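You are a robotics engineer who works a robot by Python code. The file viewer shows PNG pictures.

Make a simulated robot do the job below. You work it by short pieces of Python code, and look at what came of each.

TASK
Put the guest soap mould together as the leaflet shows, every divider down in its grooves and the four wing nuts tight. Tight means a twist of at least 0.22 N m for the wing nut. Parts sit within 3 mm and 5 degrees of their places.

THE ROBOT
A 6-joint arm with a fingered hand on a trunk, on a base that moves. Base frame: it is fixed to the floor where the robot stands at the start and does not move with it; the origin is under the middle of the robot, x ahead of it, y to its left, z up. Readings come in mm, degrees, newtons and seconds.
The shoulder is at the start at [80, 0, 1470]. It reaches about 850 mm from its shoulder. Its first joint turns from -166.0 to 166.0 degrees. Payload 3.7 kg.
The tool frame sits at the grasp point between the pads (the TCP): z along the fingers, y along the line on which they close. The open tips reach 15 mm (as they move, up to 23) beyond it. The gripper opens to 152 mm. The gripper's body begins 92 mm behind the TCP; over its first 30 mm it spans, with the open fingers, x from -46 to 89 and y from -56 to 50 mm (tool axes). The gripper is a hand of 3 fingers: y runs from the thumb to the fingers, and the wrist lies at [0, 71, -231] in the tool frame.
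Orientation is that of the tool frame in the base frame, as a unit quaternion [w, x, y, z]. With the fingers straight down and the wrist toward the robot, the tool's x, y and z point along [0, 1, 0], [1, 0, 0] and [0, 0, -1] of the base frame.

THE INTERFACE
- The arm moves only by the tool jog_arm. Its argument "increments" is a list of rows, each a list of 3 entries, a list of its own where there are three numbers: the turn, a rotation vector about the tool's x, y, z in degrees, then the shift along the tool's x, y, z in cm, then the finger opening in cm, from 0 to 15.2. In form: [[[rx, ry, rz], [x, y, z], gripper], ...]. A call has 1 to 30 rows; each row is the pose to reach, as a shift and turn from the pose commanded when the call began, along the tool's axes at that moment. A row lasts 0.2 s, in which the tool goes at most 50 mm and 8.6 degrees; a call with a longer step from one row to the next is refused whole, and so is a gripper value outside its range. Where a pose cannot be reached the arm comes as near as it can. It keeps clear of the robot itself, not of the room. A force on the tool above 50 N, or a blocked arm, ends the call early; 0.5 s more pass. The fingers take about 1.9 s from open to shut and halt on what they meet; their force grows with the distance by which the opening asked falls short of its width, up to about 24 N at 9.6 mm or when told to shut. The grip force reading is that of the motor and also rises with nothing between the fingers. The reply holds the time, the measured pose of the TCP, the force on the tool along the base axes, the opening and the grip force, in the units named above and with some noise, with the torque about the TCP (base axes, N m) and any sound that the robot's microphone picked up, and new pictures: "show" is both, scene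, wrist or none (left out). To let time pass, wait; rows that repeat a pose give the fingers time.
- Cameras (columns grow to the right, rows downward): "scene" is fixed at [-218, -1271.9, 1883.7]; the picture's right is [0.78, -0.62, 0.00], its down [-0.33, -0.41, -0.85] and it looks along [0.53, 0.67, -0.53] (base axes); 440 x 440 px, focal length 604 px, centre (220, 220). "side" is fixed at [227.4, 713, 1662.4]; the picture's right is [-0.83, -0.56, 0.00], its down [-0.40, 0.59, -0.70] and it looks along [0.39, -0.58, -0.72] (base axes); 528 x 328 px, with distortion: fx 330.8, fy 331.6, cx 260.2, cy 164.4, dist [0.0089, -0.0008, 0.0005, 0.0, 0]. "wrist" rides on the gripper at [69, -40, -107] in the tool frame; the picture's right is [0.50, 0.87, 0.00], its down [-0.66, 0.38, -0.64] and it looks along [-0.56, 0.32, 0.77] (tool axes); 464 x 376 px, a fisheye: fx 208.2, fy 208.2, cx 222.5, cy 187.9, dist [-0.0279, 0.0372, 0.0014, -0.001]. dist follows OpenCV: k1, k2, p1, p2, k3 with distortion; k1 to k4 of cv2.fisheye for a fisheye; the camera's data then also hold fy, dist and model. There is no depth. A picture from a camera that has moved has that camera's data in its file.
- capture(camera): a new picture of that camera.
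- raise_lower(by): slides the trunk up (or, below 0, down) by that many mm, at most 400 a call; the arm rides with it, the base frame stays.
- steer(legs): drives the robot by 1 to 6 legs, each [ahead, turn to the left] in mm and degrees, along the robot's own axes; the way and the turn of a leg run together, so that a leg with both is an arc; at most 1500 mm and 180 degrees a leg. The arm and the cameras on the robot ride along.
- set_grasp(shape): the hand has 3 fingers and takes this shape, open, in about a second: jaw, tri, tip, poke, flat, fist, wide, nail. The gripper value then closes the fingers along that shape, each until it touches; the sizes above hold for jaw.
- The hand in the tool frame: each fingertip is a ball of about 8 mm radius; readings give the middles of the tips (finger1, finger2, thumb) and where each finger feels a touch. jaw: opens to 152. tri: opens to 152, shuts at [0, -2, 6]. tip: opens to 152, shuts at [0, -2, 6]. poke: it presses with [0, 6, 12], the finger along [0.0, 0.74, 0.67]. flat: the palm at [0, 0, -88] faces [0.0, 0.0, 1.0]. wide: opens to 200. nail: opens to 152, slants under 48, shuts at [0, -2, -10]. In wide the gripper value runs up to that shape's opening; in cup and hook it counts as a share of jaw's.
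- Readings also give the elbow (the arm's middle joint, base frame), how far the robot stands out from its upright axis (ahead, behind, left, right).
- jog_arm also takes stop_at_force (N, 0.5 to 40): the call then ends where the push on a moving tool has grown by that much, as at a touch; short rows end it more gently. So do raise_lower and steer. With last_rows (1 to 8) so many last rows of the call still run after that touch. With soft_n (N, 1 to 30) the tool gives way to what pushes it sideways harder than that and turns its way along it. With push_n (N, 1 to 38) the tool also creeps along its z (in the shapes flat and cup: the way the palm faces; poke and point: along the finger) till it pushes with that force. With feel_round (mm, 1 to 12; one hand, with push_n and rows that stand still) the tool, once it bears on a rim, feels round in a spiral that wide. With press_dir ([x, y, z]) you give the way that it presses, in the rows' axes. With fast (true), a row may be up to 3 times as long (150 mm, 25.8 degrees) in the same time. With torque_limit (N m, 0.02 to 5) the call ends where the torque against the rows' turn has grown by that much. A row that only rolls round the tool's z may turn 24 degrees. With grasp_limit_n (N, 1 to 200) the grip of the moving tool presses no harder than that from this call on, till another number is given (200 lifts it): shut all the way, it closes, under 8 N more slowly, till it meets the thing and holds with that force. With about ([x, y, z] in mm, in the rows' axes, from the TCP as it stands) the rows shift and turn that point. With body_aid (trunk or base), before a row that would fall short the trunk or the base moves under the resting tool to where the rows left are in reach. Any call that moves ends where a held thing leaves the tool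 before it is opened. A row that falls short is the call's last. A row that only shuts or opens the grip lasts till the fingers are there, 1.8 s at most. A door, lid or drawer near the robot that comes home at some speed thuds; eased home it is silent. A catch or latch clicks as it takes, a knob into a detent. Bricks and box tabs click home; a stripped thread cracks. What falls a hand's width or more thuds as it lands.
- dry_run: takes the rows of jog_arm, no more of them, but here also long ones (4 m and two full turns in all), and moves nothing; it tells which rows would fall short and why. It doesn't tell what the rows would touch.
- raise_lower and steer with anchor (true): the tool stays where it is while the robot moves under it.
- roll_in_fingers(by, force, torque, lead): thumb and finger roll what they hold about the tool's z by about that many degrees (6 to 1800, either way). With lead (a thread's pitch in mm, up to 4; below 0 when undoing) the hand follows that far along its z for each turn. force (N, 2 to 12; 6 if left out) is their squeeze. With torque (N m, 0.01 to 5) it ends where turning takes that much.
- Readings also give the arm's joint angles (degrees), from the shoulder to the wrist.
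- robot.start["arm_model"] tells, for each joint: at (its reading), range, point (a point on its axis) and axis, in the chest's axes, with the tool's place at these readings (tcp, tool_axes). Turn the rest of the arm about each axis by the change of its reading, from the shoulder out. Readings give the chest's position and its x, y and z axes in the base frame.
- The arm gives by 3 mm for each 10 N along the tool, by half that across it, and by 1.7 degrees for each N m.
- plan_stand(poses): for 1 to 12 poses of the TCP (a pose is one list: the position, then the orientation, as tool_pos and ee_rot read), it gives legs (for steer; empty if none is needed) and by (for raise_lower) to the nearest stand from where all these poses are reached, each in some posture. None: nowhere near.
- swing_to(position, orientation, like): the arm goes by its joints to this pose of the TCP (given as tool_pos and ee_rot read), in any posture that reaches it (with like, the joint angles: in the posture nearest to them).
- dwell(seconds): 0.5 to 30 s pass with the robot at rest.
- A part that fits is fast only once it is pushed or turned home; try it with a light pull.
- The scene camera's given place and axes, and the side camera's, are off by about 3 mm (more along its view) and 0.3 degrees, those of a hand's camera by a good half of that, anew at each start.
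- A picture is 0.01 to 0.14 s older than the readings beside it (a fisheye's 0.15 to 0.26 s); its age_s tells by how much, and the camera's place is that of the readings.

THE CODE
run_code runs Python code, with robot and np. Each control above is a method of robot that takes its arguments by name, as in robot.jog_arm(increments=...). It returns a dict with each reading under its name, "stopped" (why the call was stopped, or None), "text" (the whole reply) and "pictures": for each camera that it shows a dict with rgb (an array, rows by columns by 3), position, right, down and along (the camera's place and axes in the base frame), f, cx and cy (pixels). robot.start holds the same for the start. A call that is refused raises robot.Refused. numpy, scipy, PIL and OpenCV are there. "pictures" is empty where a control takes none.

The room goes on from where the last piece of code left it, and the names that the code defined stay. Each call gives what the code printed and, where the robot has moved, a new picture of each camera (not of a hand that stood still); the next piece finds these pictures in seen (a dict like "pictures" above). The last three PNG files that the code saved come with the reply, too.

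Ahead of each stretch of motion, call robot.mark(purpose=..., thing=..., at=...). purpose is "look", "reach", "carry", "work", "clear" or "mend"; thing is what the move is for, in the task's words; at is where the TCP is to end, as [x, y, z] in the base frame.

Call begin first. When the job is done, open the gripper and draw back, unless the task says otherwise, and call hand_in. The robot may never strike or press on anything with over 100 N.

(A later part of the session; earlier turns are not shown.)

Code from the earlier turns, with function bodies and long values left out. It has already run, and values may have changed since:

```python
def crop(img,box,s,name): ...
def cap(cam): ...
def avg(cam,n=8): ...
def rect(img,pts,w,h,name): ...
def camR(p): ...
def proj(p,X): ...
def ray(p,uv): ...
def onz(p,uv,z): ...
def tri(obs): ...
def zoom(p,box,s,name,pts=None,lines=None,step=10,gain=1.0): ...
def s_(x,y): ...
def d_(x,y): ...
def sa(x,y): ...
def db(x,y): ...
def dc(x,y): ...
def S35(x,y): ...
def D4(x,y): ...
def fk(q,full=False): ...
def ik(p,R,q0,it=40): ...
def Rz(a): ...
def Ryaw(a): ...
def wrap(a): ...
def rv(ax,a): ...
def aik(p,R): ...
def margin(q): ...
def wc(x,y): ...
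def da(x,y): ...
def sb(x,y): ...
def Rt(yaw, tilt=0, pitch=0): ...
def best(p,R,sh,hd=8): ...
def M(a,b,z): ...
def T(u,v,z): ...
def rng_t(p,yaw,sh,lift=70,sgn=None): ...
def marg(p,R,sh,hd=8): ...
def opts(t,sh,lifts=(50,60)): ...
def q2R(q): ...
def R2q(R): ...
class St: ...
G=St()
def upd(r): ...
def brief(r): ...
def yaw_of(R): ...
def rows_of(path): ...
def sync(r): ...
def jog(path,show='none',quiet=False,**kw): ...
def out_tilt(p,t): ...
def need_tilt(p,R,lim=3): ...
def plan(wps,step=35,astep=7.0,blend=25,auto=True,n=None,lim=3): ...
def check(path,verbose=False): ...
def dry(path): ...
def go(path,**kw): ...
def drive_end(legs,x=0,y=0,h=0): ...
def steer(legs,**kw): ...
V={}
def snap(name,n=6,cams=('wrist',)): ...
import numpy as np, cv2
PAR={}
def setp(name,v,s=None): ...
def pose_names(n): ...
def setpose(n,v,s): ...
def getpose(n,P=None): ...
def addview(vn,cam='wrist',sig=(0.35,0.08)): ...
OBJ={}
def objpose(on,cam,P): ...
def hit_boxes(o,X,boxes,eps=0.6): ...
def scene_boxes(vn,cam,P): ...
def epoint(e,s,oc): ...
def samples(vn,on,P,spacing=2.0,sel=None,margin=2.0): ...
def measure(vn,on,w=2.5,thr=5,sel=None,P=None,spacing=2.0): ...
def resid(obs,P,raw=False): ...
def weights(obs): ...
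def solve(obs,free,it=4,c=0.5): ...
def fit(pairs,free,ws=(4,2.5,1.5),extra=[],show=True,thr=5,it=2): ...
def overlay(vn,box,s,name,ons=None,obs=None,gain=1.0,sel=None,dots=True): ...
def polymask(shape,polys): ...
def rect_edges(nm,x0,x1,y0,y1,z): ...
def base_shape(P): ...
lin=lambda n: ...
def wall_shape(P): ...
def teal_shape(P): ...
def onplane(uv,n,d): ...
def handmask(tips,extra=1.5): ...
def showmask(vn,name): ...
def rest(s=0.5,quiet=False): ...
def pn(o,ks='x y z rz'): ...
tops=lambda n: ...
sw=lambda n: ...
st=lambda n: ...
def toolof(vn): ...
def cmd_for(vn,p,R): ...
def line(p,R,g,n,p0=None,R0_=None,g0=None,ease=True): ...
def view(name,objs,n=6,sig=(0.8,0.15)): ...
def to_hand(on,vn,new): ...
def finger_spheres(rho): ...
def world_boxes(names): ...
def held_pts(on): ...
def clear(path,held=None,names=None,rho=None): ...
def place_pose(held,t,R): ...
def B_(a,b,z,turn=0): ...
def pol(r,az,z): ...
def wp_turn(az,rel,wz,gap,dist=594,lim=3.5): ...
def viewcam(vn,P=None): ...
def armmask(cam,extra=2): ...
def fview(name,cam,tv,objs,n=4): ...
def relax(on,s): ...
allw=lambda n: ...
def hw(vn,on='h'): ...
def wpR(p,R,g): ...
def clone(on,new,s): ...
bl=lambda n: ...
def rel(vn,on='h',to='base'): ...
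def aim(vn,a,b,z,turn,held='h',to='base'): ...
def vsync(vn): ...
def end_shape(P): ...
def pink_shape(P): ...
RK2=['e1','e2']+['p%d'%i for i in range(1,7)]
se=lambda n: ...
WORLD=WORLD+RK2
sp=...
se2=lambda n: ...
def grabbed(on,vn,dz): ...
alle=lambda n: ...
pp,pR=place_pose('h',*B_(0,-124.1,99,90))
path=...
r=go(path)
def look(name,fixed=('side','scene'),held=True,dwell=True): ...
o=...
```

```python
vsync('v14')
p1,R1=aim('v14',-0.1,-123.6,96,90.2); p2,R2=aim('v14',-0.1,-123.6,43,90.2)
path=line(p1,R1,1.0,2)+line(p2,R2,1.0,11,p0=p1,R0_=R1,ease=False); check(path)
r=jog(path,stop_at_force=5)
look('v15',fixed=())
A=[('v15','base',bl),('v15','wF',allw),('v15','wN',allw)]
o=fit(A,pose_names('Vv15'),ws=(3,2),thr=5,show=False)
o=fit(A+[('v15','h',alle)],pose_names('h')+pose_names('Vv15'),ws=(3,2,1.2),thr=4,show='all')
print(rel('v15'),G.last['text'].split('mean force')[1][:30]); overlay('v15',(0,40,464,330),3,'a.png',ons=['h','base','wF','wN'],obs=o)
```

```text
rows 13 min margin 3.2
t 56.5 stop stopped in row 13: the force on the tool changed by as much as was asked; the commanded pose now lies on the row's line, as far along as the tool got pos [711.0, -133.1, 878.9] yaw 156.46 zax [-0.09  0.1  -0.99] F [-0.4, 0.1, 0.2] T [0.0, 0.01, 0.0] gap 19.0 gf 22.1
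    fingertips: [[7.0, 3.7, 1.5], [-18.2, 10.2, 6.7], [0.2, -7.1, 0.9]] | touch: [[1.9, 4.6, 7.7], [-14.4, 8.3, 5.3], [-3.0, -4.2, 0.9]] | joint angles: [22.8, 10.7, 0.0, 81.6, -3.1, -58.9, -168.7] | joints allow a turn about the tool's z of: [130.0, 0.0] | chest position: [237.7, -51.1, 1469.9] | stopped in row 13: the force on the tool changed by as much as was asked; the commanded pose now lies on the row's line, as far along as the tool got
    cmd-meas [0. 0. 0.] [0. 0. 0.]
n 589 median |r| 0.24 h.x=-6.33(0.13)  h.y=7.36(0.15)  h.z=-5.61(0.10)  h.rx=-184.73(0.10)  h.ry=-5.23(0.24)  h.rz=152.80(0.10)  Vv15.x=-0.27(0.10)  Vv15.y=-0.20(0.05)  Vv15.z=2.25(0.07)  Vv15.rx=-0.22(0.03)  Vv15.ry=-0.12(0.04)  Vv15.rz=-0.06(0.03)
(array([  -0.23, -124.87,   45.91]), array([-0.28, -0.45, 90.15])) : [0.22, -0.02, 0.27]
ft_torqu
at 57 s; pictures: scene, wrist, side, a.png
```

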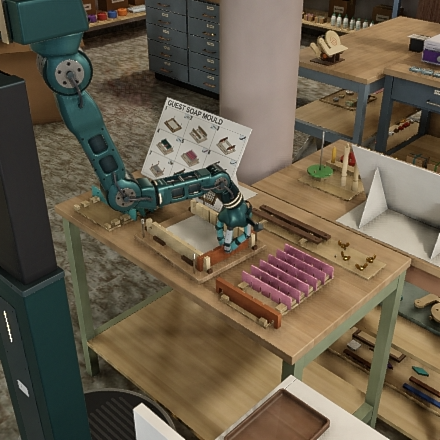

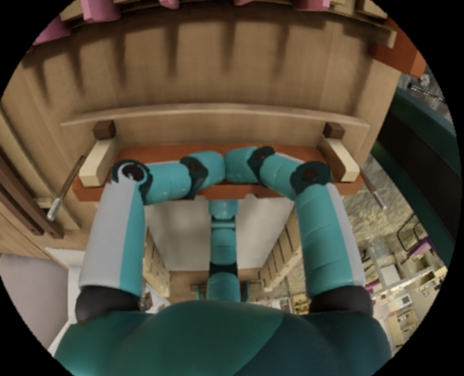

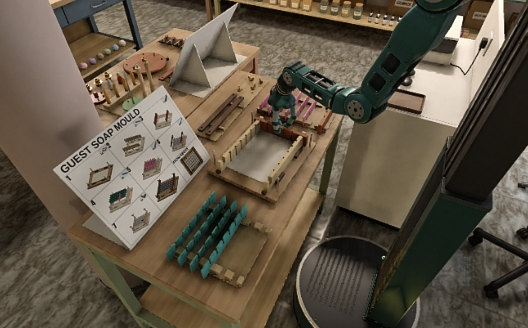

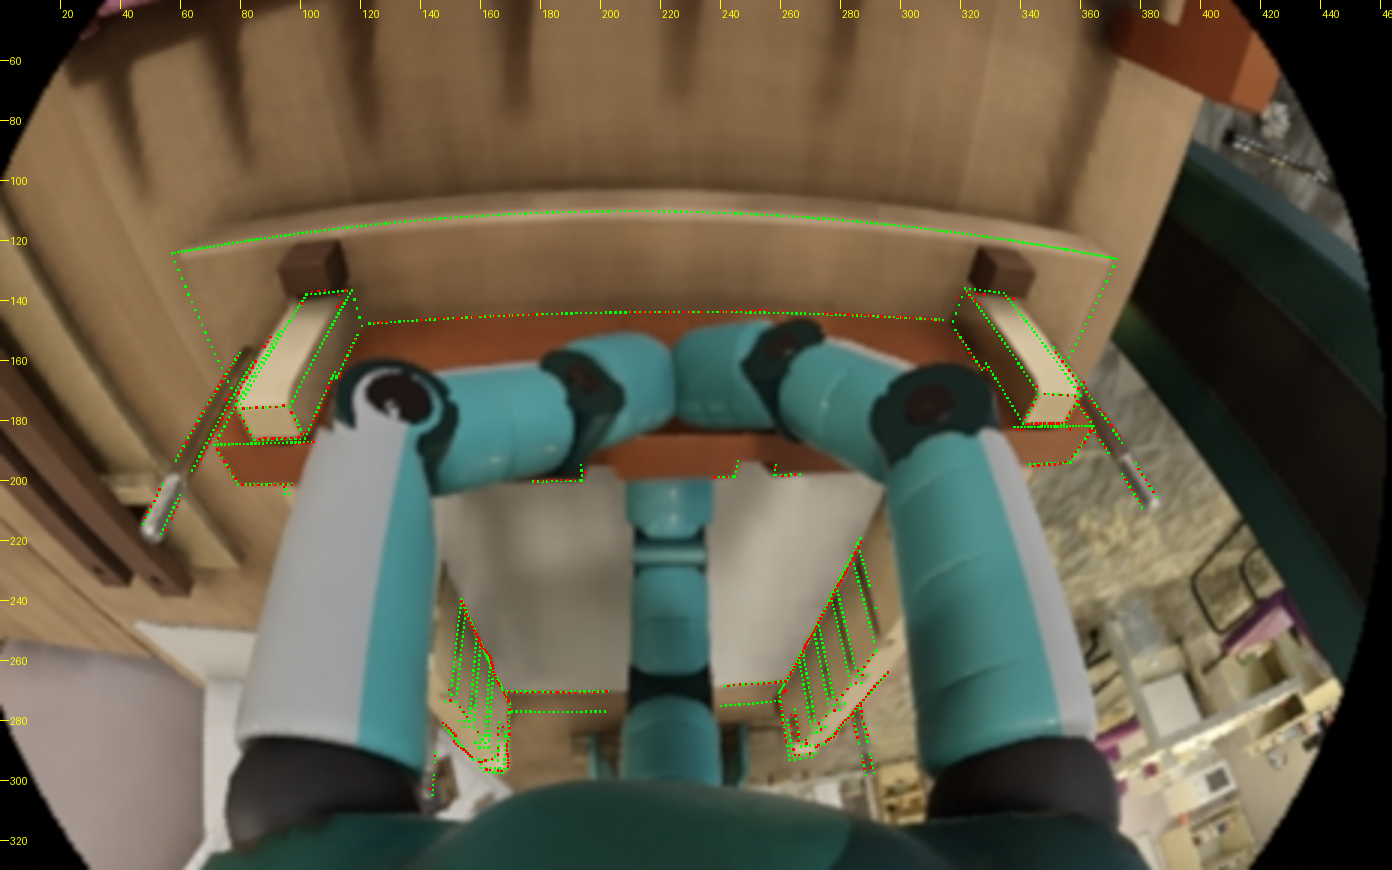

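```python
def placed(name,shape,a,b,z,turn,vn=None):
    global WORLD
    setpose(name,[a,b,z,0,0,turn],[.7,.7,.5,.2,1,.3]); OBJ[name]=dict(shape=shape,frame='base'); WORLD=WORLD+[name]
clone('h','h15',[1]*6); V['v15']['objs']=WORLD+['h15']
placed('eR',end_shape,-0.1,-124.2,45.8,90.1)
robot.mark(purpose='clear',thing='first end wall',at=list(G.p+[0,0,40]))
r=jog([(G.p,G.R,5.0)],quiet=True)
t,R=getpose('e1'); n=R[:,0]; tp=t-10*n+[0,0,-7.5]
robot.mark(purpose='reach',thing='second end wall',at=list(tp))
path=plan([(G.p+[0,0,50],152,5.0),([650,-250,935],100,5.0),(tp+[0,3,52],68.5,5.0),(tp+[0,0,30],67.6,5.0),(tp,67.6,5.0)],blend=25)
clear(path)
if check(path)>1:
    r=go(path); look('v16',fixed=(),held=False)
    o=fit([('v16','e1',se2)]+[('v16',k,sp) for k in RK2[2:5]]+[('v16','wN',sw),('v16','base',bl)],pose_names('Vv16'),ws=(4,3,2),show='all')
    pt,Rt_=toolof('v16'); print(R.T@(pt-t),yaw_of(Rt_))
    overlay('v16',(0,40,464,330),3,'a.png',obs=o)
```

```text
8:eR/h 12:eR/h 25:eR/h 29:eR/h 31:eR/h 39:eR/h 49:p1/h 49:p1/h 47:e1/h 43:e1/h 40:e1/h 36:e1/h 32:e1/h 20:e1/h 7:e1/h 7:e1/h
rows 16 min margin 6.2
t 61.8 stop None pos [597.4, -336.6, 866.1] yaw 67.63 zax [-0.   -0.01 -1.  ] F [1.1, 0.1, -0.3] T [-0.01, -0.02, 0.03] gap 50.6 gf 0.0
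    fingertips: [[29.2, 16.6, 6.2], [-28.6, 17.6, 6.1], [0.1, -33.9, 6.7]] | joint angles: [45.4, 15.7, 0.0, 70.2, -39.9, -77.5, -98.5] | joints allow a turn about the tool's z of: [290.0, -60.0] | chest position: [237.6, -51.3, 1469.9]
    cmd-meas [1.32 0.63 0.44] [ 0.34 -0.07 -0.03]
n 677 median |r| 0.36 Vv16.x=-0.77(0.10)  Vv16.y=0.37(0.08)  Vv16.z=-0.53(0.10)  Vv16.rx=0.10(0.03)  Vv16.ry=0.27(0.04)  Vv16.rz=-0.23(0.03)
[-10.73  -0.21  -7.89] 67.50457095359852
at 62 s; pictures: scene, wrist, side, a.png
```

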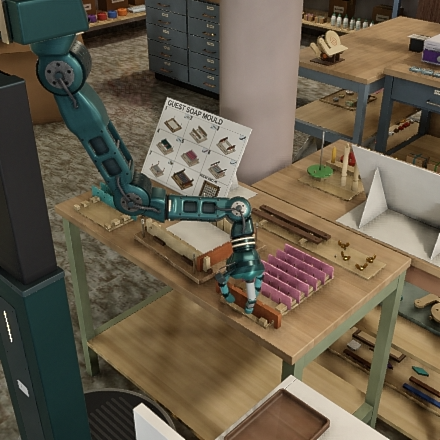

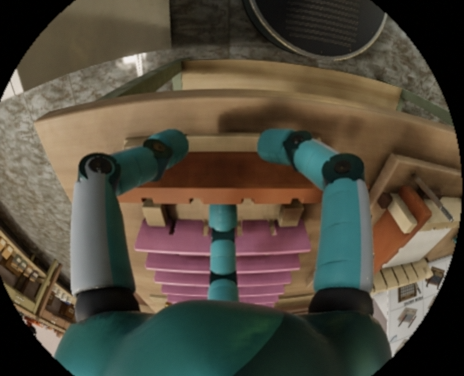

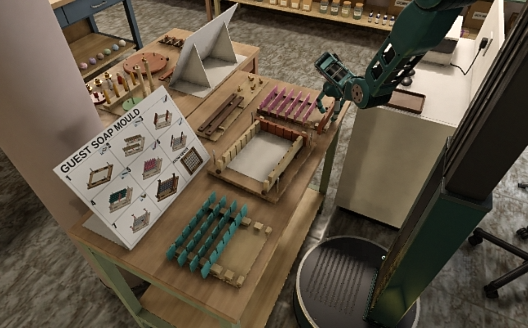

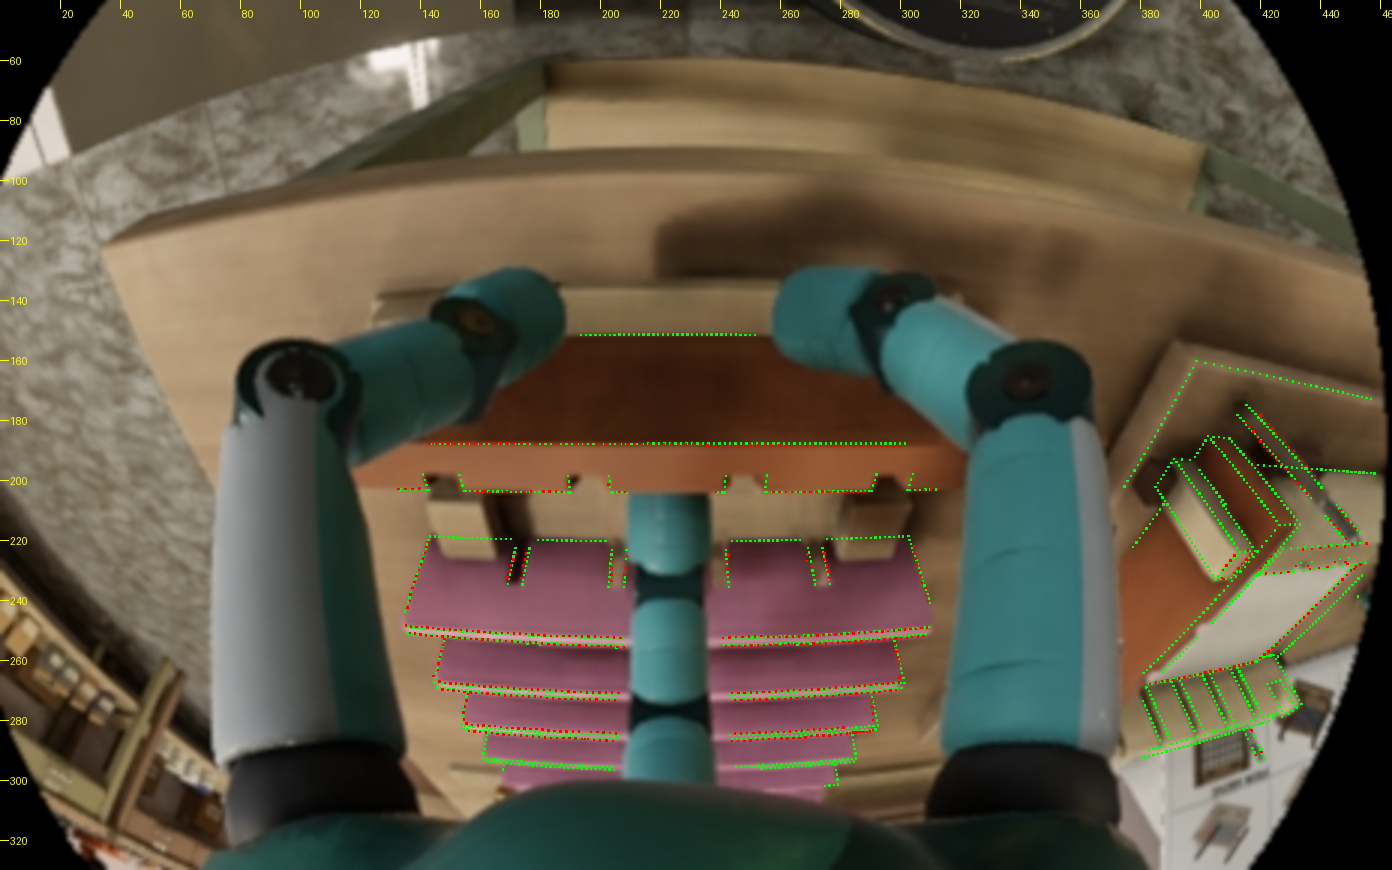

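```python
vsync('v16')
r=jog([(G.p,G.R,0)]*3)
robot.mark(purpose='carry',thing='second end wall',at=[693,133,878])
r=jog(line(G.p+[0,0,22],G.R,0,3),stop_at_force=8)
WORLD.remove('e1')
look('v17',dwell=False); grabbed('e1','v17',22)
o=fit([('v17','h',alle)],pose_names('h'),ws=(5,4,3,2,1.2),thr=4); print(hw('v17'))
o=fit([('v17','h',alle),('v17i','h',alle),('v17c','h',alle)],pose_names('h'),ws=(2,1.2),thr=4); print(hw('v17'))
overlay('v17',(50,90,400,230),4,'a.png',ons=['h'],obs=o,gain=1.3)
pp,pR=place_pose('h',*B_(0,124.1,99,-90)); print(pp,yaw_of(pR),pR[:,2])
for dz in (25,0,-25,-53):
    for sh in (0,10): print(dz,sh,best(pp+[0,0,dz],pR,G.sh+[0,0,sh],G.hd))
```

```text
t 64.7 stop None pos [597.5, -336.4, 865.8] yaw 67.74 zax [-0. -0. -1.] F [-0.2, 0.5, 0.5] T [0.0, 0.01, -0.02] gap 4.2 gf 23.7
    mean force: [0.34, 0.08, 0.0] | fingertips: [[6.1, 3.3, 5.5], [-18.3, 11.5, 4.6], [0.1, -4.9, 5.6]] | touch: [-, [-14.6, 8.4, 7.0], -] | joint angles: [45.3, 15.7, 0.0, 70.2, -39.9, -77.5, -98.4] | joints allow a turn about the tool's z of: [290.0, -60.0] | chest position: [237.7, -51.5, 1469.9]
    cmd-meas [0.53 0.12 0.35] [ 0.04  0.17 -0.24]
t 66.0 stop None pos [598.6, -337.6, 889.8] yaw 67.74 zax [-0. -0. -1.] F [-0.2, 1.3, -1.2] T [-0.01, 0.05, -0.01] gap 4.6 gf 23.7
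    fingertips: [[6.1, 3.3, 5.5], [-18.3, 11.5, 4.6], [0.1, -4.9, 5.6]] | touch: [-, [-14.4, 8.5, 6.7], -] | joint angles: [45.4, 15.1, 0.0, 76.0, -39.3, -81.5, -101.8] | joints allow a turn about the tool's z of: [280.0, -60.0] | chest position: [237.6, -51.4, 1469.9]
    cmd-meas [-0.57  1.32 -1.65] [ 0.04  0.17 -0.24]
n 209 median |r| 0.21 h.x=-7.59(0.11)  h.y=4.46(0.13)  h.z=-8.86(0.09)  h.rx=-178.55(0.08)  h.ry=1.87(0.17)  h.rz=149.60(0.06)
(array([ 606.83, -335.58,  897.31]), array([ 1.16, -1.77,  8.03]))
n 290 median |r| 0.28 h.x=-7.61(0.10)  h.y=4.58(0.12)  h.z=-8.88(0.09)  h.rx=-178.61(0.07)  h.ry=1.83(0.17)  h.rz=149.65(0.05)
(array([ 606.89, -335.48,  897.33]), array([ 1.11, -1.73,  7.98]))
[692.07 132.7  931.06] -26.79880635840974 [-0.03  0.03 -1.  ]
25 0 (np.float64(-8.611529070565268), array([  -8.1 ,   29.83,   66.17,   34.37, -123.61,   55.53]))
25 10 (np.float64(-6.745128301678136), array([  -8.1 ,   29.93,   63.82,   33.56, -121.75,   54.04]))
0 0 (np.float64(-3.7899372938781823), array([  -8.1 ,   30.26,   59.97,   32.44, -118.79,   51.82]))
0 10 (np.float64(-1.697085060427554), array([  -8.1 ,   30.61,   57.15,   31.75, -116.7 ,   50.33]))
-25 0 (np.float64(1.6764981568732367), array([  -8.1 ,   31.39,   52.42,   30.79, -113.32,   48.07]))
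-25 10 (np.float64(4.129293955976735), array([  -8.1 ,   32.12,   48.85,   30.21, -110.87,   46.51]))
-53 0 (np.float64(9.18310443704317), array([  -8.1 ,   34.05,   41.1 ,   29.25, -105.82,   43.48]))
-53 10 (np.float64(12.607926168247118), array([  -8.1 ,   35.69,   35.54,   28.77, -102.39,   41.52]))
at 66 s; pictures: scene, wrist, side, a.png
```

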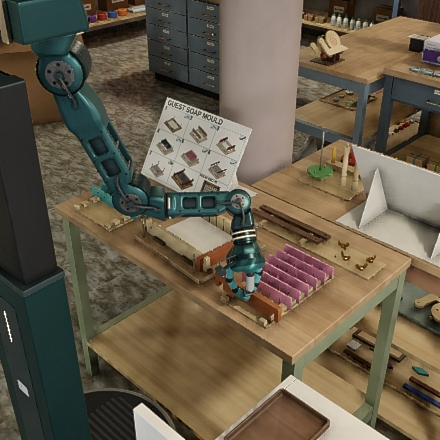

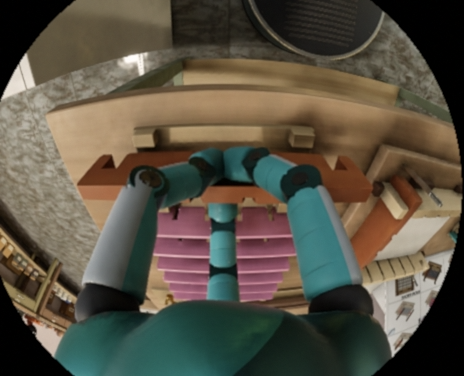

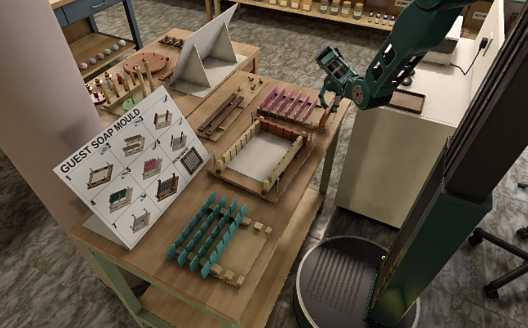

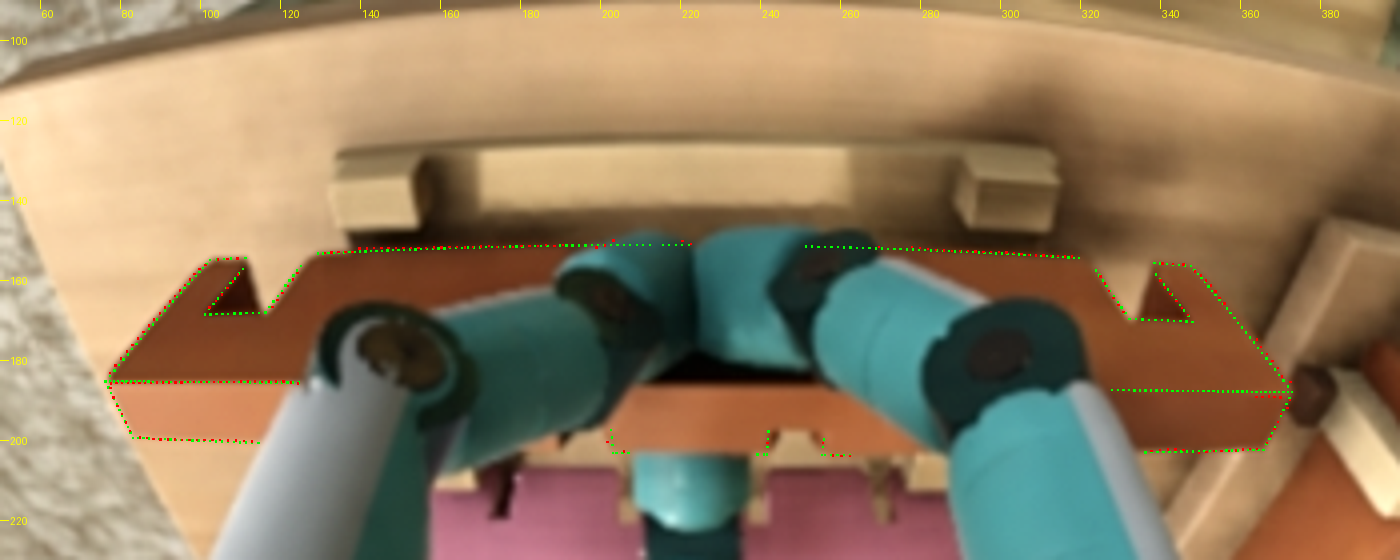

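```python
hdv=np.array([np.cos(np.radians(G.hd)),np.sin(np.radians(G.hd)),0])
for back in (0,15,25,35,45,55):
    for up in (0,9):
        o=[]
        for dz in (28,15,0,-25,-53):
            m,q=best(pp+[0,0,dz],pR,G.sh-back*hdv+[0,0,up],G.hd); o.append(None if q is None else (int(q[2]),round(q[4],1)))
        print(back,up,[(a if a is None else (a[0],float(a[1]))) for a in o])
print(G.last['trunk travel left (down, up)'],G.last['robot x, y, heading'])
```

```text
0 0 [(66, -124.2), (63, -121.7), (59, -118.8), (52, -113.3), (41, -105.8)]
0 9 [(64, -122.5), (61, -120.0), (57, -116.9), (49, -111.1), (36, -102.8)]
15 0 [(61, -122.2), (57, -119.6), (53, -116.5), (44, -110.4), (29, -100.7)]
15 9 [(58, -120.5), (55, -117.8), (50, -114.4), (40, -107.8), None]
25 0 [(56, -120.7), (53, -118.0), (48, -114.6), (38, -107.7), None]
25 9 [(54, -118.8), (50, -116.0), (45, -112.3), (33, -104.6), None]
35 0 [(52, -118.9), (48, -116.0), (42, -112.2), (29, -103.8), None]
35 9 [(49, -116.9), (45, -113.8), (38, -109.7), (18, -97.9), None]
45 0 [(46, -116.8), (42, -113.5), (35, -109.1), None, None]
45 9 [(43, -114.6), (38, -111.0), (29, -105.8), None, None]
55 0 [(40, -114.1), (34, -110.2), (23, -103.8), None, None]
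55 9 [(36, -111.5), (28, -106.9), None, None, None]
[-830.0, 10.0] [237.8, -51.0, 8.6]
at 66 s; pictures: none, as the robot has not moved
```

```python
r=jog(line(G.p+[0,0,50],G.R,0,3),quiet=True)
r=steer([[-35,0]])
pp,pR=place_pose('h',*B_(0,124.1,98,-90))
def tilted(p,R,t): return out_tilt(p,t)@R
wps=[wp_turn(az,rel_,wz,0,d) for az,rel_,wz,d in ((-33,90,1200,560),(-24,62,1218,585),(-15,35,1226,594),(-6,10,1228,594),(4,-15,1226,594),(14,-36,1212,590))]+[wpR(pp+[0,0,22],tilted(pp,pR,3),0),wpR(pp,pR,0)]
path=plan(wps,blend=30,step=36,astep=8.0,auto=False)
check(path,True); clear(path,'h')
```

```text
t 68.4 stop None pos [560.7, -342.0, 938.6] yaw 67.74 zax [ 0. -0. -1.] F [-0.6, -0.2, -0.1] T [-0.03, 0.0, -0.01] gap 4.6 gf 23.5
    fingertips: [[6.1, 3.3, 5.5], [-18.3, 11.5, 4.6], [0.1, -4.9, 5.6]] | touch: [-, [-14.6, 8.4, 5.6], -] | joint angles: [45.2, 14.9, 0.0, 87.0, -38.8, -90.0, -108.6] | chest position: [197.7, -57.1, 1469.8]
[201.6, -55.3, 8.6] [408.0, 268.0, 304.0, 388.0] [ 276.8   -45.14 1469.8 ]
[ 577. -347.  944.] 66 tilt 0 0.0 [  44.   18.   83.  -39.  -91. -106.]
[ 608. -358.  955.] 62 tilt 0 0.0 [  43.   25.   74.  -40.  -93. -101.]
[ 641. -365.  966.] 58 tilt 0 0.0 [ 41.  33.  64. -40. -95. -94.]
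[ 669. -348.  976.] 50 tilt 0 0.0 [ 38.  38.  55. -40. -99. -85.]
[ 690. -320.  983.] 43 tilt 0 0.0 [  35.   42.   50.  -38. -105.  -74.]
[ 712. -293.  987.] 36 tilt 1 0.0 [  31.   45.   45.  -35. -108.  -64.]
[ 733. -264.  988.] 30 tilt 4 0.0 [  28.   47.   42.  -31. -111.  -54.]
[ 754. -236.  989.] 24 tilt 7 0.0 [  25.   48.   40.  -26. -111.  -44.]
[ 772. -206.  989.] 18 tilt 9 0.0 [  23.   49.   38.  -21. -112.  -34.]
[ 786. -173.  988.] 13 tilt 11 0.0 [  20.   49.   38.  -16. -113.  -26.]
[ 799. -140.  988.] 8 tilt 14 0.0 [  17.   49.   38.  -11. -112.  -17.]
[ 808. -106.  987.] 3 tilt 15 0.0 [  14.   49.   38.   -6. -112.   -9.]
[809. -71. 987.] -1 tilt 15 0.0 [  11.   49.   39.   -1. -113.   -1.]
[808. -36. 986.] -5 tilt 15 0.0 [   8.   49.   39.    4. -113.    6.]
[806.  -1. 986.] -10 tilt 14 0.0 [   5.   49.   38.    9. -112.   13.]
[797.  33. 983.] -13 tilt 13 0.0 [   3.   48.   39.   13. -112.   20.]
[783.  65. 980.] -17 tilt 11 0.0 [  -0.   47.   41.   17. -113.   27.]
[769.  97. 977.] -20 tilt 10 0.0 [  -3.   46.   41.   21. -112.   34.]
[744. 120. 970.] -23 tilt 7 0.0 [  -6.   44.   45.   26. -113.   41.]
[711. 129. 958.] -25 tilt 4 0.0 [  -7.   39.   51.   29. -116.   46.]
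[692. 133. 942.] -27 tilt 2 0.0 [  -7.   38.   48.   31. -114.   48.]
[692. 133. 930.] -27 tilt 2 0.0 [  -7.   41.   39.   30. -110.   45.]
rows 22 min margin -0.7
78:table/p 72:p1/p 64:p1/p 66:p1/p 72:p1/p 77:p1/p 76:stud/p 57:stud/p 54:stud/p 53:stud/p 47:stud/p 43:stud/p 39:eR/p 38:eR/p 50:eR/p 53:wF/p 47:leaflet/p 45:stud/p 32:stud/p 19:stud/p 6:stud/p 7:wF/p
at 68 s; pictures: scene, wrist, side
```

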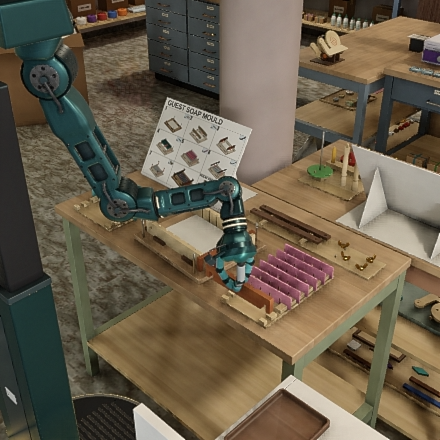

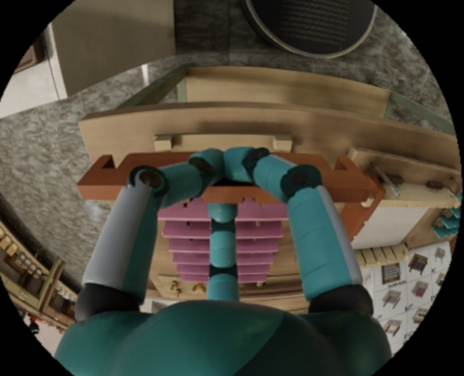

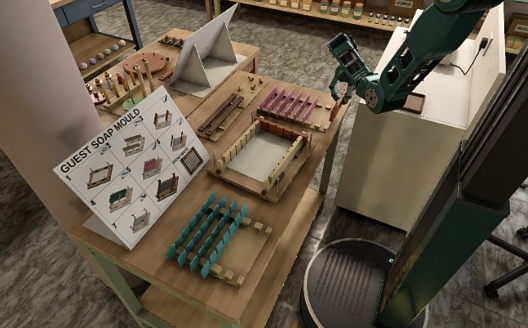

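```python
G.sh[:2]=[279.3,-44.3]
wps=[wp_turn(az,rel_,wz,0,d) for az,rel_,wz,d in ((-33,90,1190,560),(-24,62,1203,585),(-15,35,1210,594),(-6,10,1212,594),(4,-15,1212,594),(14,-36,1205,594))]+[wpR(pp+[16,0,25],tilted(pp,pR,5),0),wpR(pp+[1,0,10],tilted(pp,pR,1),0),wpR(pp,pR,0)]
path=plan(wps,blend=30,step=34,astep=8.0,auto=False)
check(path[-6:],True); check(path); clear(path,'h'); dry(path)
```

```text
[774.  65. 971.] -17 tilt 9 0.0 [  -1.   47.   39.   17. -113.   27.]
[762.  95. 970.] -20 tilt 7 0.0 [  -3.   47.   39.   21. -112.   34.]
[742. 119. 966.] -23 tilt 6 0.0 [  -6.   44.   43.   26. -113.   41.]
[713. 130. 956.] -26 tilt 5 0.0 [  -6.   39.   51.   30. -115.   46.]
[695. 133. 941.] -27 tilt 2 0.0 [  -7.   39.   47.   31. -114.   47.]
[692. 133. 930.] -27 tilt 2 0.0 [  -7.   40.   41.   30. -111.   46.]
rows 6 min margin -0.0
rows 23 min margin -0.0
78:table/p 70:p1/p 56:p1/p 56:p1/p 59:p1/p 62:p1/p 64:p1/p 51:stud/p 37:stud/p 36:stud/p 34:stud/p 32:stud/p 31:stud/p 26:eR/p 27:eR/p 43:wF/p 44:wF/p 46:wF/p 40:stud/p 26:stud/p 17:stud/p 4:stud/p 7:wF/p
every row is in reach
fingertips at the last pose, as now bent (base frame): [[701.0, 138.0, 924.0], [696.0, 112.0, 923.0], [691.0, 136.0, 923.0]]
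at 68 s; pictures: scene, wrist, side
```

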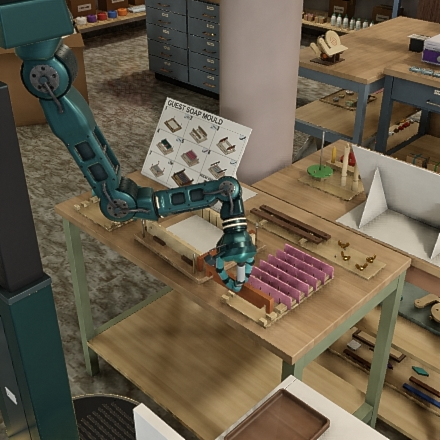

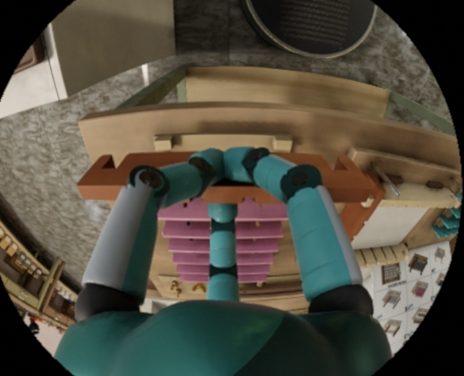

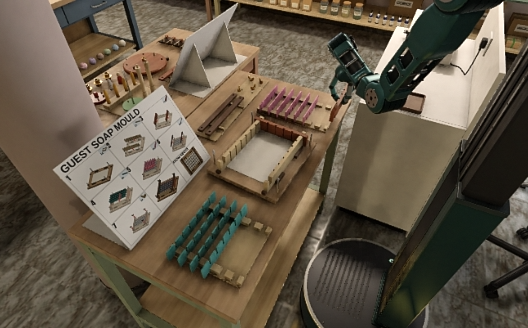

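```python
wps=[wp_turn(az,rel_,wz,0,d) for az,rel_,wz,d in ((-33,90,1190,560),(-24,62,1203,585),(-15,35,1210,594),(-6,10,1212,594),(3,-15,1208,594),(10,-33,1196,596))]+[wpR(pp+[14,-28,15],tilted(pp,pR,4),0),wpR(pp+[2,-12,5],tilted(pp,pR,1.5),0),wpR(pp,pR,0)]
path=plan(wps,blend=20,step=32,astep=8.0,auto=False)
check(path[-6:],True); check(path); clear(path,'h')
```

```text
[772.  46. 964.] -18 tilt 8 0.0 [   2.   47.   37.   17. -112.   27.]
[757.  73. 961.] -22 tilt 6 0.0 [  -1.   46.   37.   21. -112.   34.]
[733.  91. 954.] -25 tilt 4 0.0 [  -2.   42.   45.   26. -115.   39.]
[707. 106. 944.] -27 tilt 4 0.0 [  -4.   37.   51.   29. -116.   44.]
[694. 123. 934.] -27 tilt 2 0.0 [  -6.   38.   46.   30. -114.   46.]
[692. 133. 930.] -27 tilt 2 0.0 [  -7.   40.   41.   30. -111.   46.]
rows 6 min margin -1.0
rows 23 min margin -1.0
78:table/p 71:p1/p 56:p1/p 56:p1/p 59:p1/p 62:p1/p 64:p1/p 58:stud/p 39:stud/p 37:stud/p 35:stud/p 32:stud/p 31:stud/p 25:eR/p 24:eR/p 34:eR/p 41:wF/p 41:wF/p 40:wF/p 26:wN/p 14:wN/p 6:stud/p 7:wF/p
at 68 s; pictures: none, as the robot has not moved
```

```python
def trunk(by,quiet=False,**kw):
    z0=G.last['chest position'][2]; xy=G.sh[:2].copy()
    r=robot.raise_lower(by=by,**kw); upd(r); G.sh[:2]=xy
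    G.p=G.p+[0,0,r['chest position'][2]-z0 if r['stopped'] else by]
    if not quiet: brief(r)
    return r
r=trunk(9.5)
print(G.sh,r['trunk travel left (down, up)'])
wps=[wp_turn(az,rel_,wz,0,d) for az,rel_,wz,d in ((-33,90,1195,560),(-24,62,1205,585),(-15,35,1210,594),(-6,10,1212,594),(3,-15,1210,594),(11,-34,1202,594))]+[wpR(pp+[8,-22,18],tilted(pp,pR,4),0),wpR(pp+[0,-8,8],tilted(pp,pR,1),0),wpR(pp,pR,0)]
path=plan(wps,blend=20,step=30,astep=8.0,auto=False)
check(path[-6:],True); check(path); clear(path,'h')
```

```text
t 69.3 stop None pos [564.7, -340.9, 946.7] yaw 67.74 zax [-0. -0. -1.] F [0.0, 0.5, 0.1] T [0.0, 0.0, -0.02] gap 4.6 gf 23.6
    fingertips: [[6.1, 3.3, 5.5], [-18.3, 11.5, 4.6], [0.1, -4.9, 5.6]] | touch: [-, [-13.9, 8.4, 6.8], -] | joint angles: [45.3, 14.9, 0.0, 87.5, -38.8, -90.3, -108.9] | chest position: [204.2, -56.7, 1477.4]
[ 279.3  -44.3 1477.4] [-839.0, 1.0]
[766.  56. 968.] -19 tilt 8 0.0 [   1.   46.   38.   18. -112.   29.]
[753.  82. 966.] -22 tilt 6 0.0 [  -2.   45.   39.   22. -112.   35.]
[729.  98. 958.] -25 tilt 4 0.0 [  -3.   41.   46.   26. -114.   40.]
[704. 110. 949.] -26 tilt 4 0.0 [  -4.   37.   51.   29. -115.   44.]
[693. 125. 937.] -27 tilt 2 0.0 [  -6.   39.   44.   30. -113.   46.]
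[692. 133. 930.] -27 tilt 2 0.0 [  -7.   41.   37.   29. -109.   45.]
rows 6 min margin -0.4
rows 24 min margin -0.4
87:table/p 77:p1/p 63:p1/p 61:p1/p 62:p1/p 65:p1/p 66:p1/p 61:wF/p 44:stud/p 36:stud/p 36:stud/p 34:stud/p 33:stud/p 32:eR/p 26:eR/p 28:eR/p 44:wF/p 45:wF/p 46:wF/p 46:wF/p 28:wN/p 14:stud/p 6:stud/p 7:wF/p
at 69 s; pictures: scene, wrist, side
```

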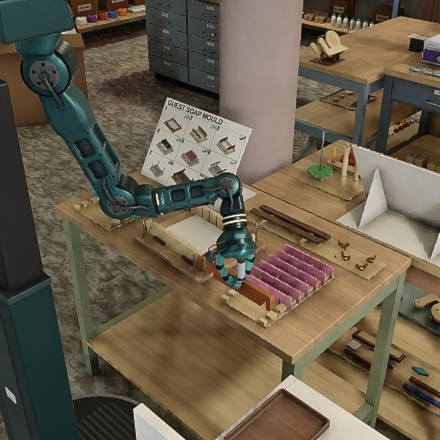

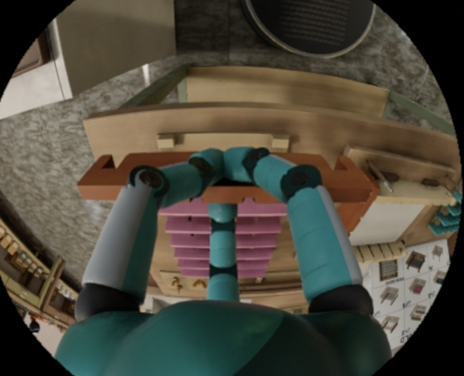

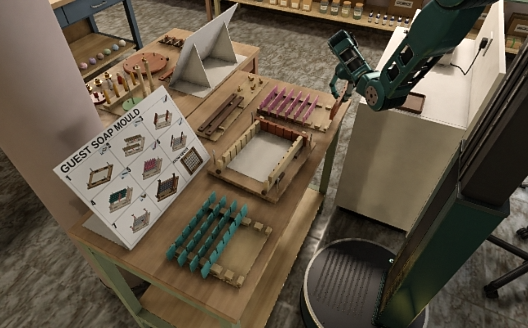

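```python
r=rest(); sync(r); print(G.sh)
wps=[wp_turn(az,rel_,wz,0,d) for az,rel_,wz,d in ((-33,90,1195,560),(-24,62,1205,585),(-15,35,1210,594),(-6,10,1212,594),(4,-15,1212,594),(14,-36,1207,594))]+[wpR(pp+[6,4,27],tilted(pp,pR,4),0),wpR(pp+[0,0,12],tilted(pp,pR,0.7),0),wpR(pp,pR,0)]
path=plan(wps,blend=20,step=30,astep=8.0,auto=False)
check(path[-6:],True); check(path); clear(path,'h'); dry(path)
```

```text
t 69.8 stop None pos [563.7, -341.1, 948.1] yaw 67.74 zax [-0. -0. -1.] F [0.0, -0.5, -1.1] T [-0.02, -0.02, 0.0] gap 4.6 gf 24.1
    mean force: [-0.3, -0.07, -0.86] | fingertips: [[6.1, 3.3, 5.5], [-18.3, 11.5, 4.6], [0.1, -4.9, 5.6]] | touch: [-, [-15.6, 7.6, 5.3], -] | joint angles: [45.3, 14.9, 0.0, 87.5, -38.8, -90.3, -108.9] | chest position: [203.4, -55.3, 1477.2]
[ 282.5   -43.34 1477.2 ]
[766.  81. 972.] -18 tilt 8 0.0 [  -2.   46.   39.   19. -112.   31.]
[754. 108. 972.] -21 tilt 6 0.0 [  -5.   46.   39.   23. -112.   37.]
[731. 124. 966.] -24 tilt 5 0.0 [  -6.   42.   46.   27. -114.   43.]
[704. 134. 958.] -26 tilt 4 0.0 [  -7.   37.   53.   31. -116.   48.]
[692. 133. 940.] -27 tilt 2 0.0 [  -7.   38.   46.   30. -113.   47.]
[692. 133. 930.] -27 tilt 2 0.0 [  -7.   40.   40.   30. -110.   45.]
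rows 6 min margin -0.7
rows 25 min margin -0.7
87:table/p 75:p1/p 62:p1/p 61:p1/p 62:p1/p 64:p1/p 66:p1/p 61:wF/p 43:stud/p 36:stud/p 35:stud/p 34:stud/p 32:stud/p 32:stud/p 27:eR/p 29:eR/p 44:eR/p 45:wF/p 47:wF/p 49:wF/p 34:stud/p 27:stud/p 17:stud/p 6:stud/p 7:wF/p
every row is in reach
fingertips at the last pose, as now bent (base frame): [[698.0, 137.0, 924.0], [693.0, 111.0, 924.0], [688.0, 135.0, 923.0]]
at 70 s; pictures: scene, wrist, side
```

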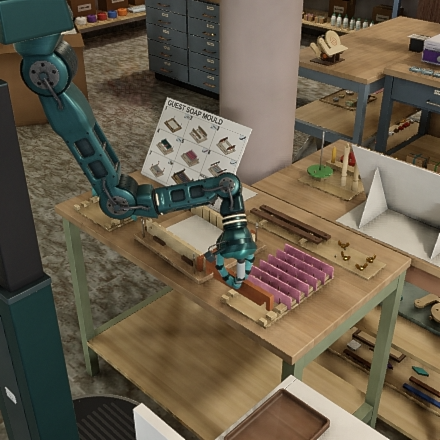

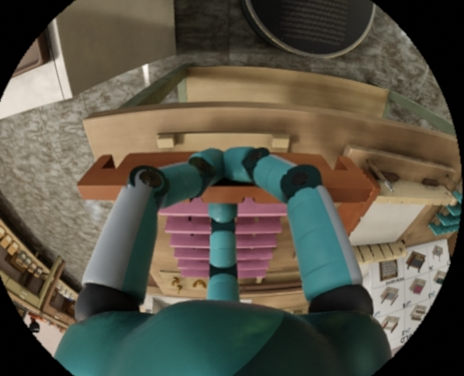

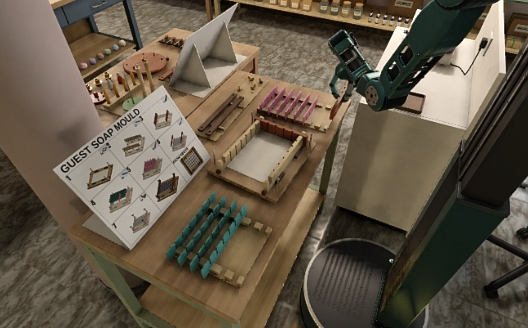

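```python
r=go(path)
if not r['stopped']:
    look('v18')
    A=[('v18','base',bl),('v18','wF',allw),('v18','wN',allw),('v18','eR',alle)]
    o=fit(A,pose_names('Vv18'),ws=(4,3,2),thr=5,show='all')
    o=fit(A+[('v18','h',alle),('v18i','h',alle),('v18c','h',alle)],pose_names('h')+pose_names('Vv18')+pn('wF','x y ry rz')+pn('wN','x y ry rz'),ws=(3,2,1.2),thr=4,show='all')
    print(rel('v18')); overlay('v18',(0,40,464,330),3,'a.png',ons=['h','base','wF','wN','eR'],obs=o); overlay('v18i',(195,125,305,210),10,'c.png',ons=['h','wN','wF'])
```

```text
t 75.3 stop None pos [693.1, 131.4, 929.4] yaw -26.82 zax [-0.03  0.04 -1.  ] F [0.2, -0.1, -0.7] T [-0.01, -0.02, -0.01] gap 4.3 gf 24.0
    fingertips: [[6.1, 3.3, 5.5], [-18.3, 11.5, 4.6], [0.1, -4.9, 5.6]] | touch: [-, [-14.5, 8.2, 5.2], -] | joint angles: [-7.4, 40.5, 0.0, 38.8, 29.7, -109.7, 44.8] | joints allow a turn about the tool's z of: [120.0, -20.0] | chest position: [203.8, -54.9, 1477.2]
    cmd-meas [-1.03  1.3   0.66] [-0.38 -0.07  0.02]
n 553 median |r| 0.28 Vv18.x=-1.70(0.13)  Vv18.y=0.74(0.07)  Vv18.z=0.67(0.12)  Vv18.rx=0.08(0.03)  Vv18.ry=0.13(0.05)  Vv18.rz=-0.14(0.02)
n 878 median |r| 0.27 h.x=-7.64(0.11)  h.y=3.87(0.12)  h.z=-8.99(0.09)  h.rx=-178.05(0.08)  h.ry=2.23(0.17)  h.rz=149.24(0.06)  Vv18.x=-1.79(0.19)  Vv18.y=0.75(0.08)  Vv18.z=0.80(0.19)  Vv18.rx=0.11(0.05)  Vv18.ry=-0.06(0.06)  Vv18.rz=-0.17(0.04)  wF.x=90.27(0.15)  wF.y=-0.56(0.16)  wF.ry=0.04(0.29)  wF.rz=179.82(0.06)  wN.x=-89.80(0.15)  wN.y=0.61(0.16)  wN.ry=0.68(0.29)  wN.rz=0.08(0.06)
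(array([  0.46, 123.15,  98.3 ]), array([  0.67,  -0.15, -89.7 ]))
at 76 s; pictures: scene, wrist, side, a.png, c.png
```

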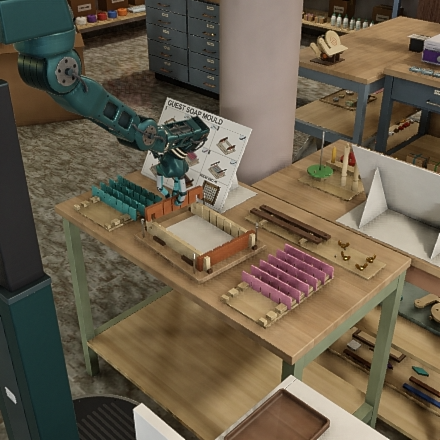

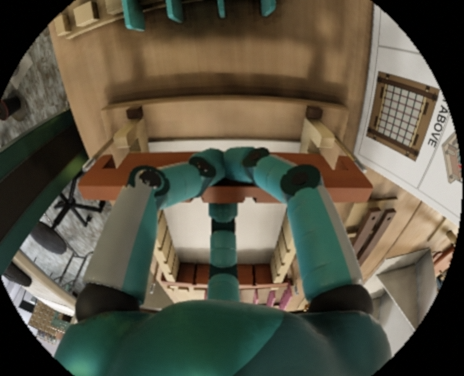

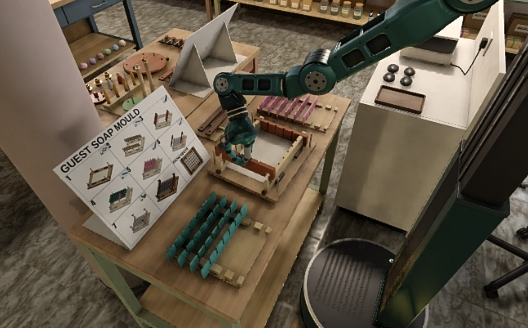

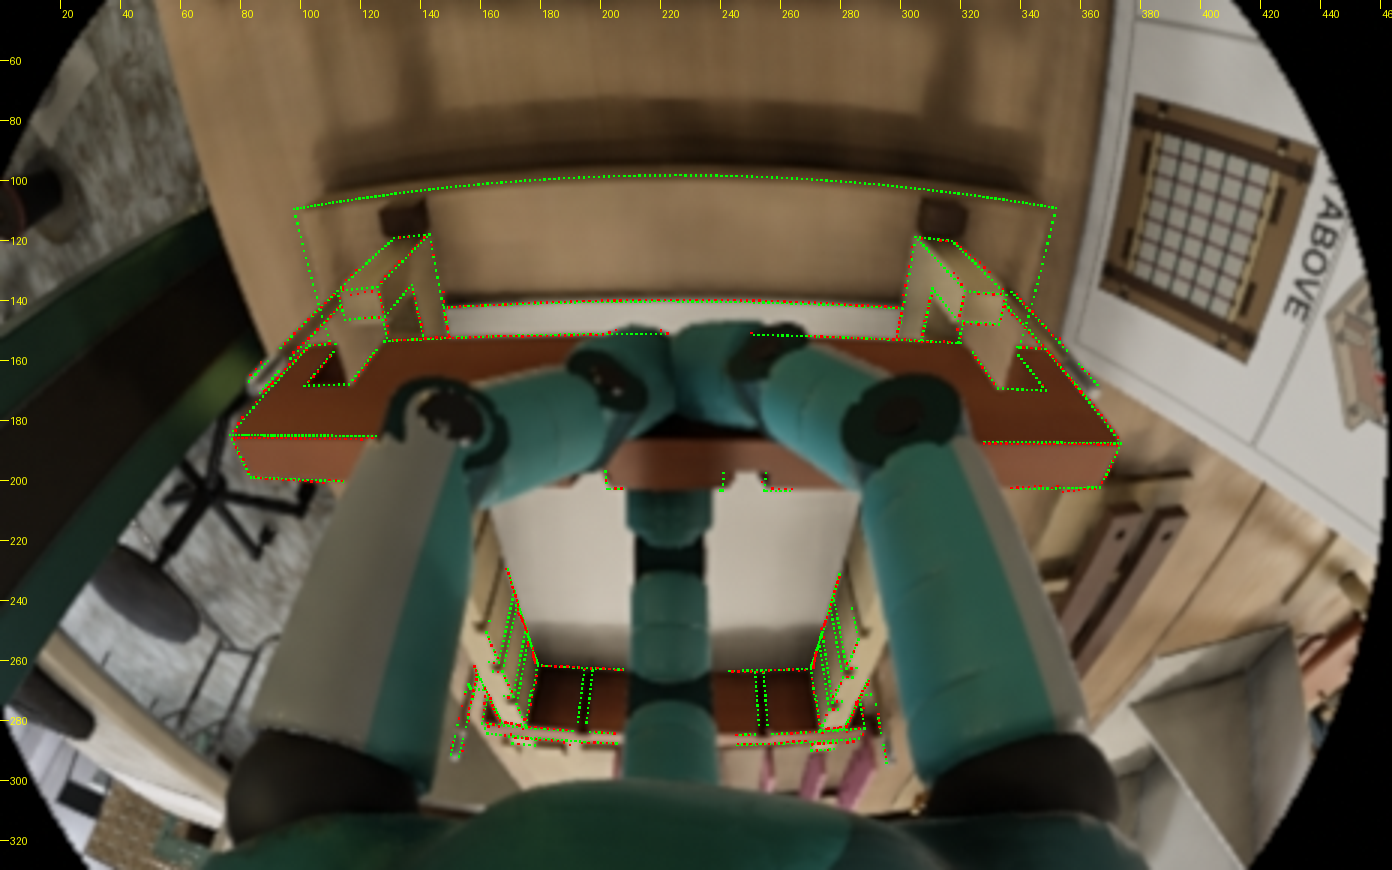

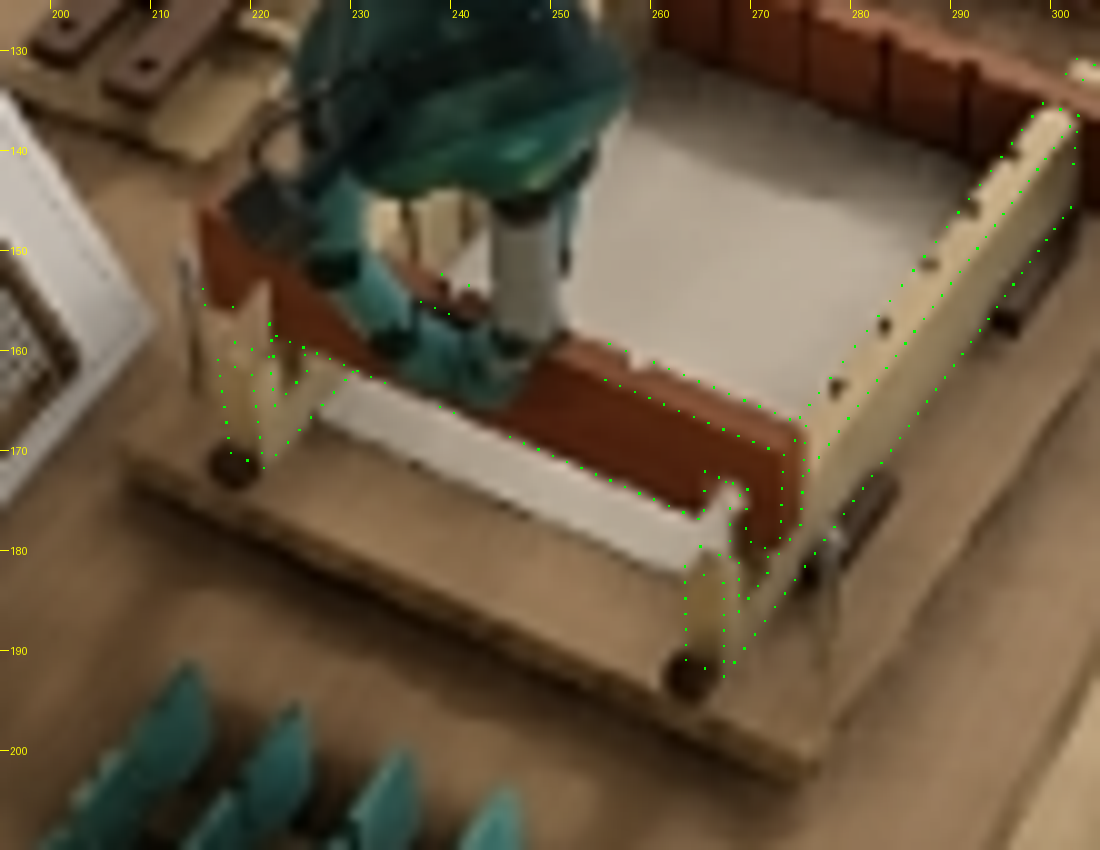

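```python
for w,a in(('wF',90.15),('wN',-90.05)):
    setpose(w,[a,0.2,45.7,0,0,180 if a>0 else 0],[.4,.4,.5,.2,.5,.1])
vsync('v18')
p1,R1=aim('v18',0.2,124.2,95,-90)
r=jog(line(p1,R1,0,2))
r=trunk(-53,stop_at_force=5)
look('v19',fixed=())
A=[('v19','base',bl),('v19','wF',allw),('v19','wN',allw),('v19','eR',alle)]
o=fit(A,pose_names('Vv19'),ws=(4,3,2),thr=5,show=False)
o=fit(A+[('v19','h',alle)],pose_names('h')+pose_names('Vv19'),ws=(3,2,1.2),thr=4,show='all')
print(rel('v19'),G.last['text'].split('mean force')[1][:26]); overlay('v19',(0,40,464,330),3,'a.png',ons=['h','base','wF','wN','eR'],obs=o)
```

```text
t 76.6 stop None pos [692.8, 133.6, 925.5] yaw -27.07 zax [-0.04  0.03 -1.  ] F [0.7, 0.0, 0.0] T [0.0, -0.03, 0.02] gap 4.3 gf 23.8
    fingertips: [[6.1, 3.3, 5.5], [-18.3, 11.5, 4.6], [0.1, -4.9, 5.6]] | touch: [-, [-14.0, 8.3, 4.0], -] | joint angles: [-7.5, 41.8, 0.0, 35.2, 29.7, -108.1, 44.3] | joints allow a turn about the tool's z of: [120.0, -10.0] | chest position: [203.4, -55.3, 1477.2]
    cmd-meas [ 0.07 -1.02  1.49] [ 0.28  0.03 -0.16]
t 80.5 stop the force on the tool changed by as much as was asked; the commanded pose is now the measured one pos [692.1, 133.3, 877.2] yaw -27.07 zax [-0.04  0.03 -1.  ] F [-0.7, -0.3, 0.8] T [0.03, 0.02, 0.03] gap 4.4 gf 25.0
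    fingertips: [[6.1, 3.3, 5.5], [-18.3, 11.5, 4.6], [0.1, -4.9, 5.6]] | touch: [-, [-13.9, 8.5, 4.2], -] | joint angles: [-7.5, 41.9, 0.0, 34.9, 29.6, -107.9, 44.2] | chest position: [203.5, -55.9, 1428.8] | stopped: the force on the tool changed by as much as was asked; the commanded pose is now the measured one
n 454 median |r| 0.33 h.x=-8.26(0.12)  h.y=3.17(0.16)  h.z=-8.93(0.10)  h.rx=-177.24(0.09)  h.ry=1.88(0.25)  h.rz=148.58(0.09)  Vv19.x=0.09(0.10)  Vv19.y=0.93(0.05)  Vv19.z=0.39(0.06)  Vv19.rx=0.11(0.03)  Vv19.ry=-0.06(0.05)  Vv19.rz=0.07(0.03)
(array([ -1.45, 124.34,  45.18]), array([  0.91,   0.1 , -89.12])) : [0.25, -0.08, 1.04]
ft_t
at 81 s; pictures: scene, wrist, side, a.png
```

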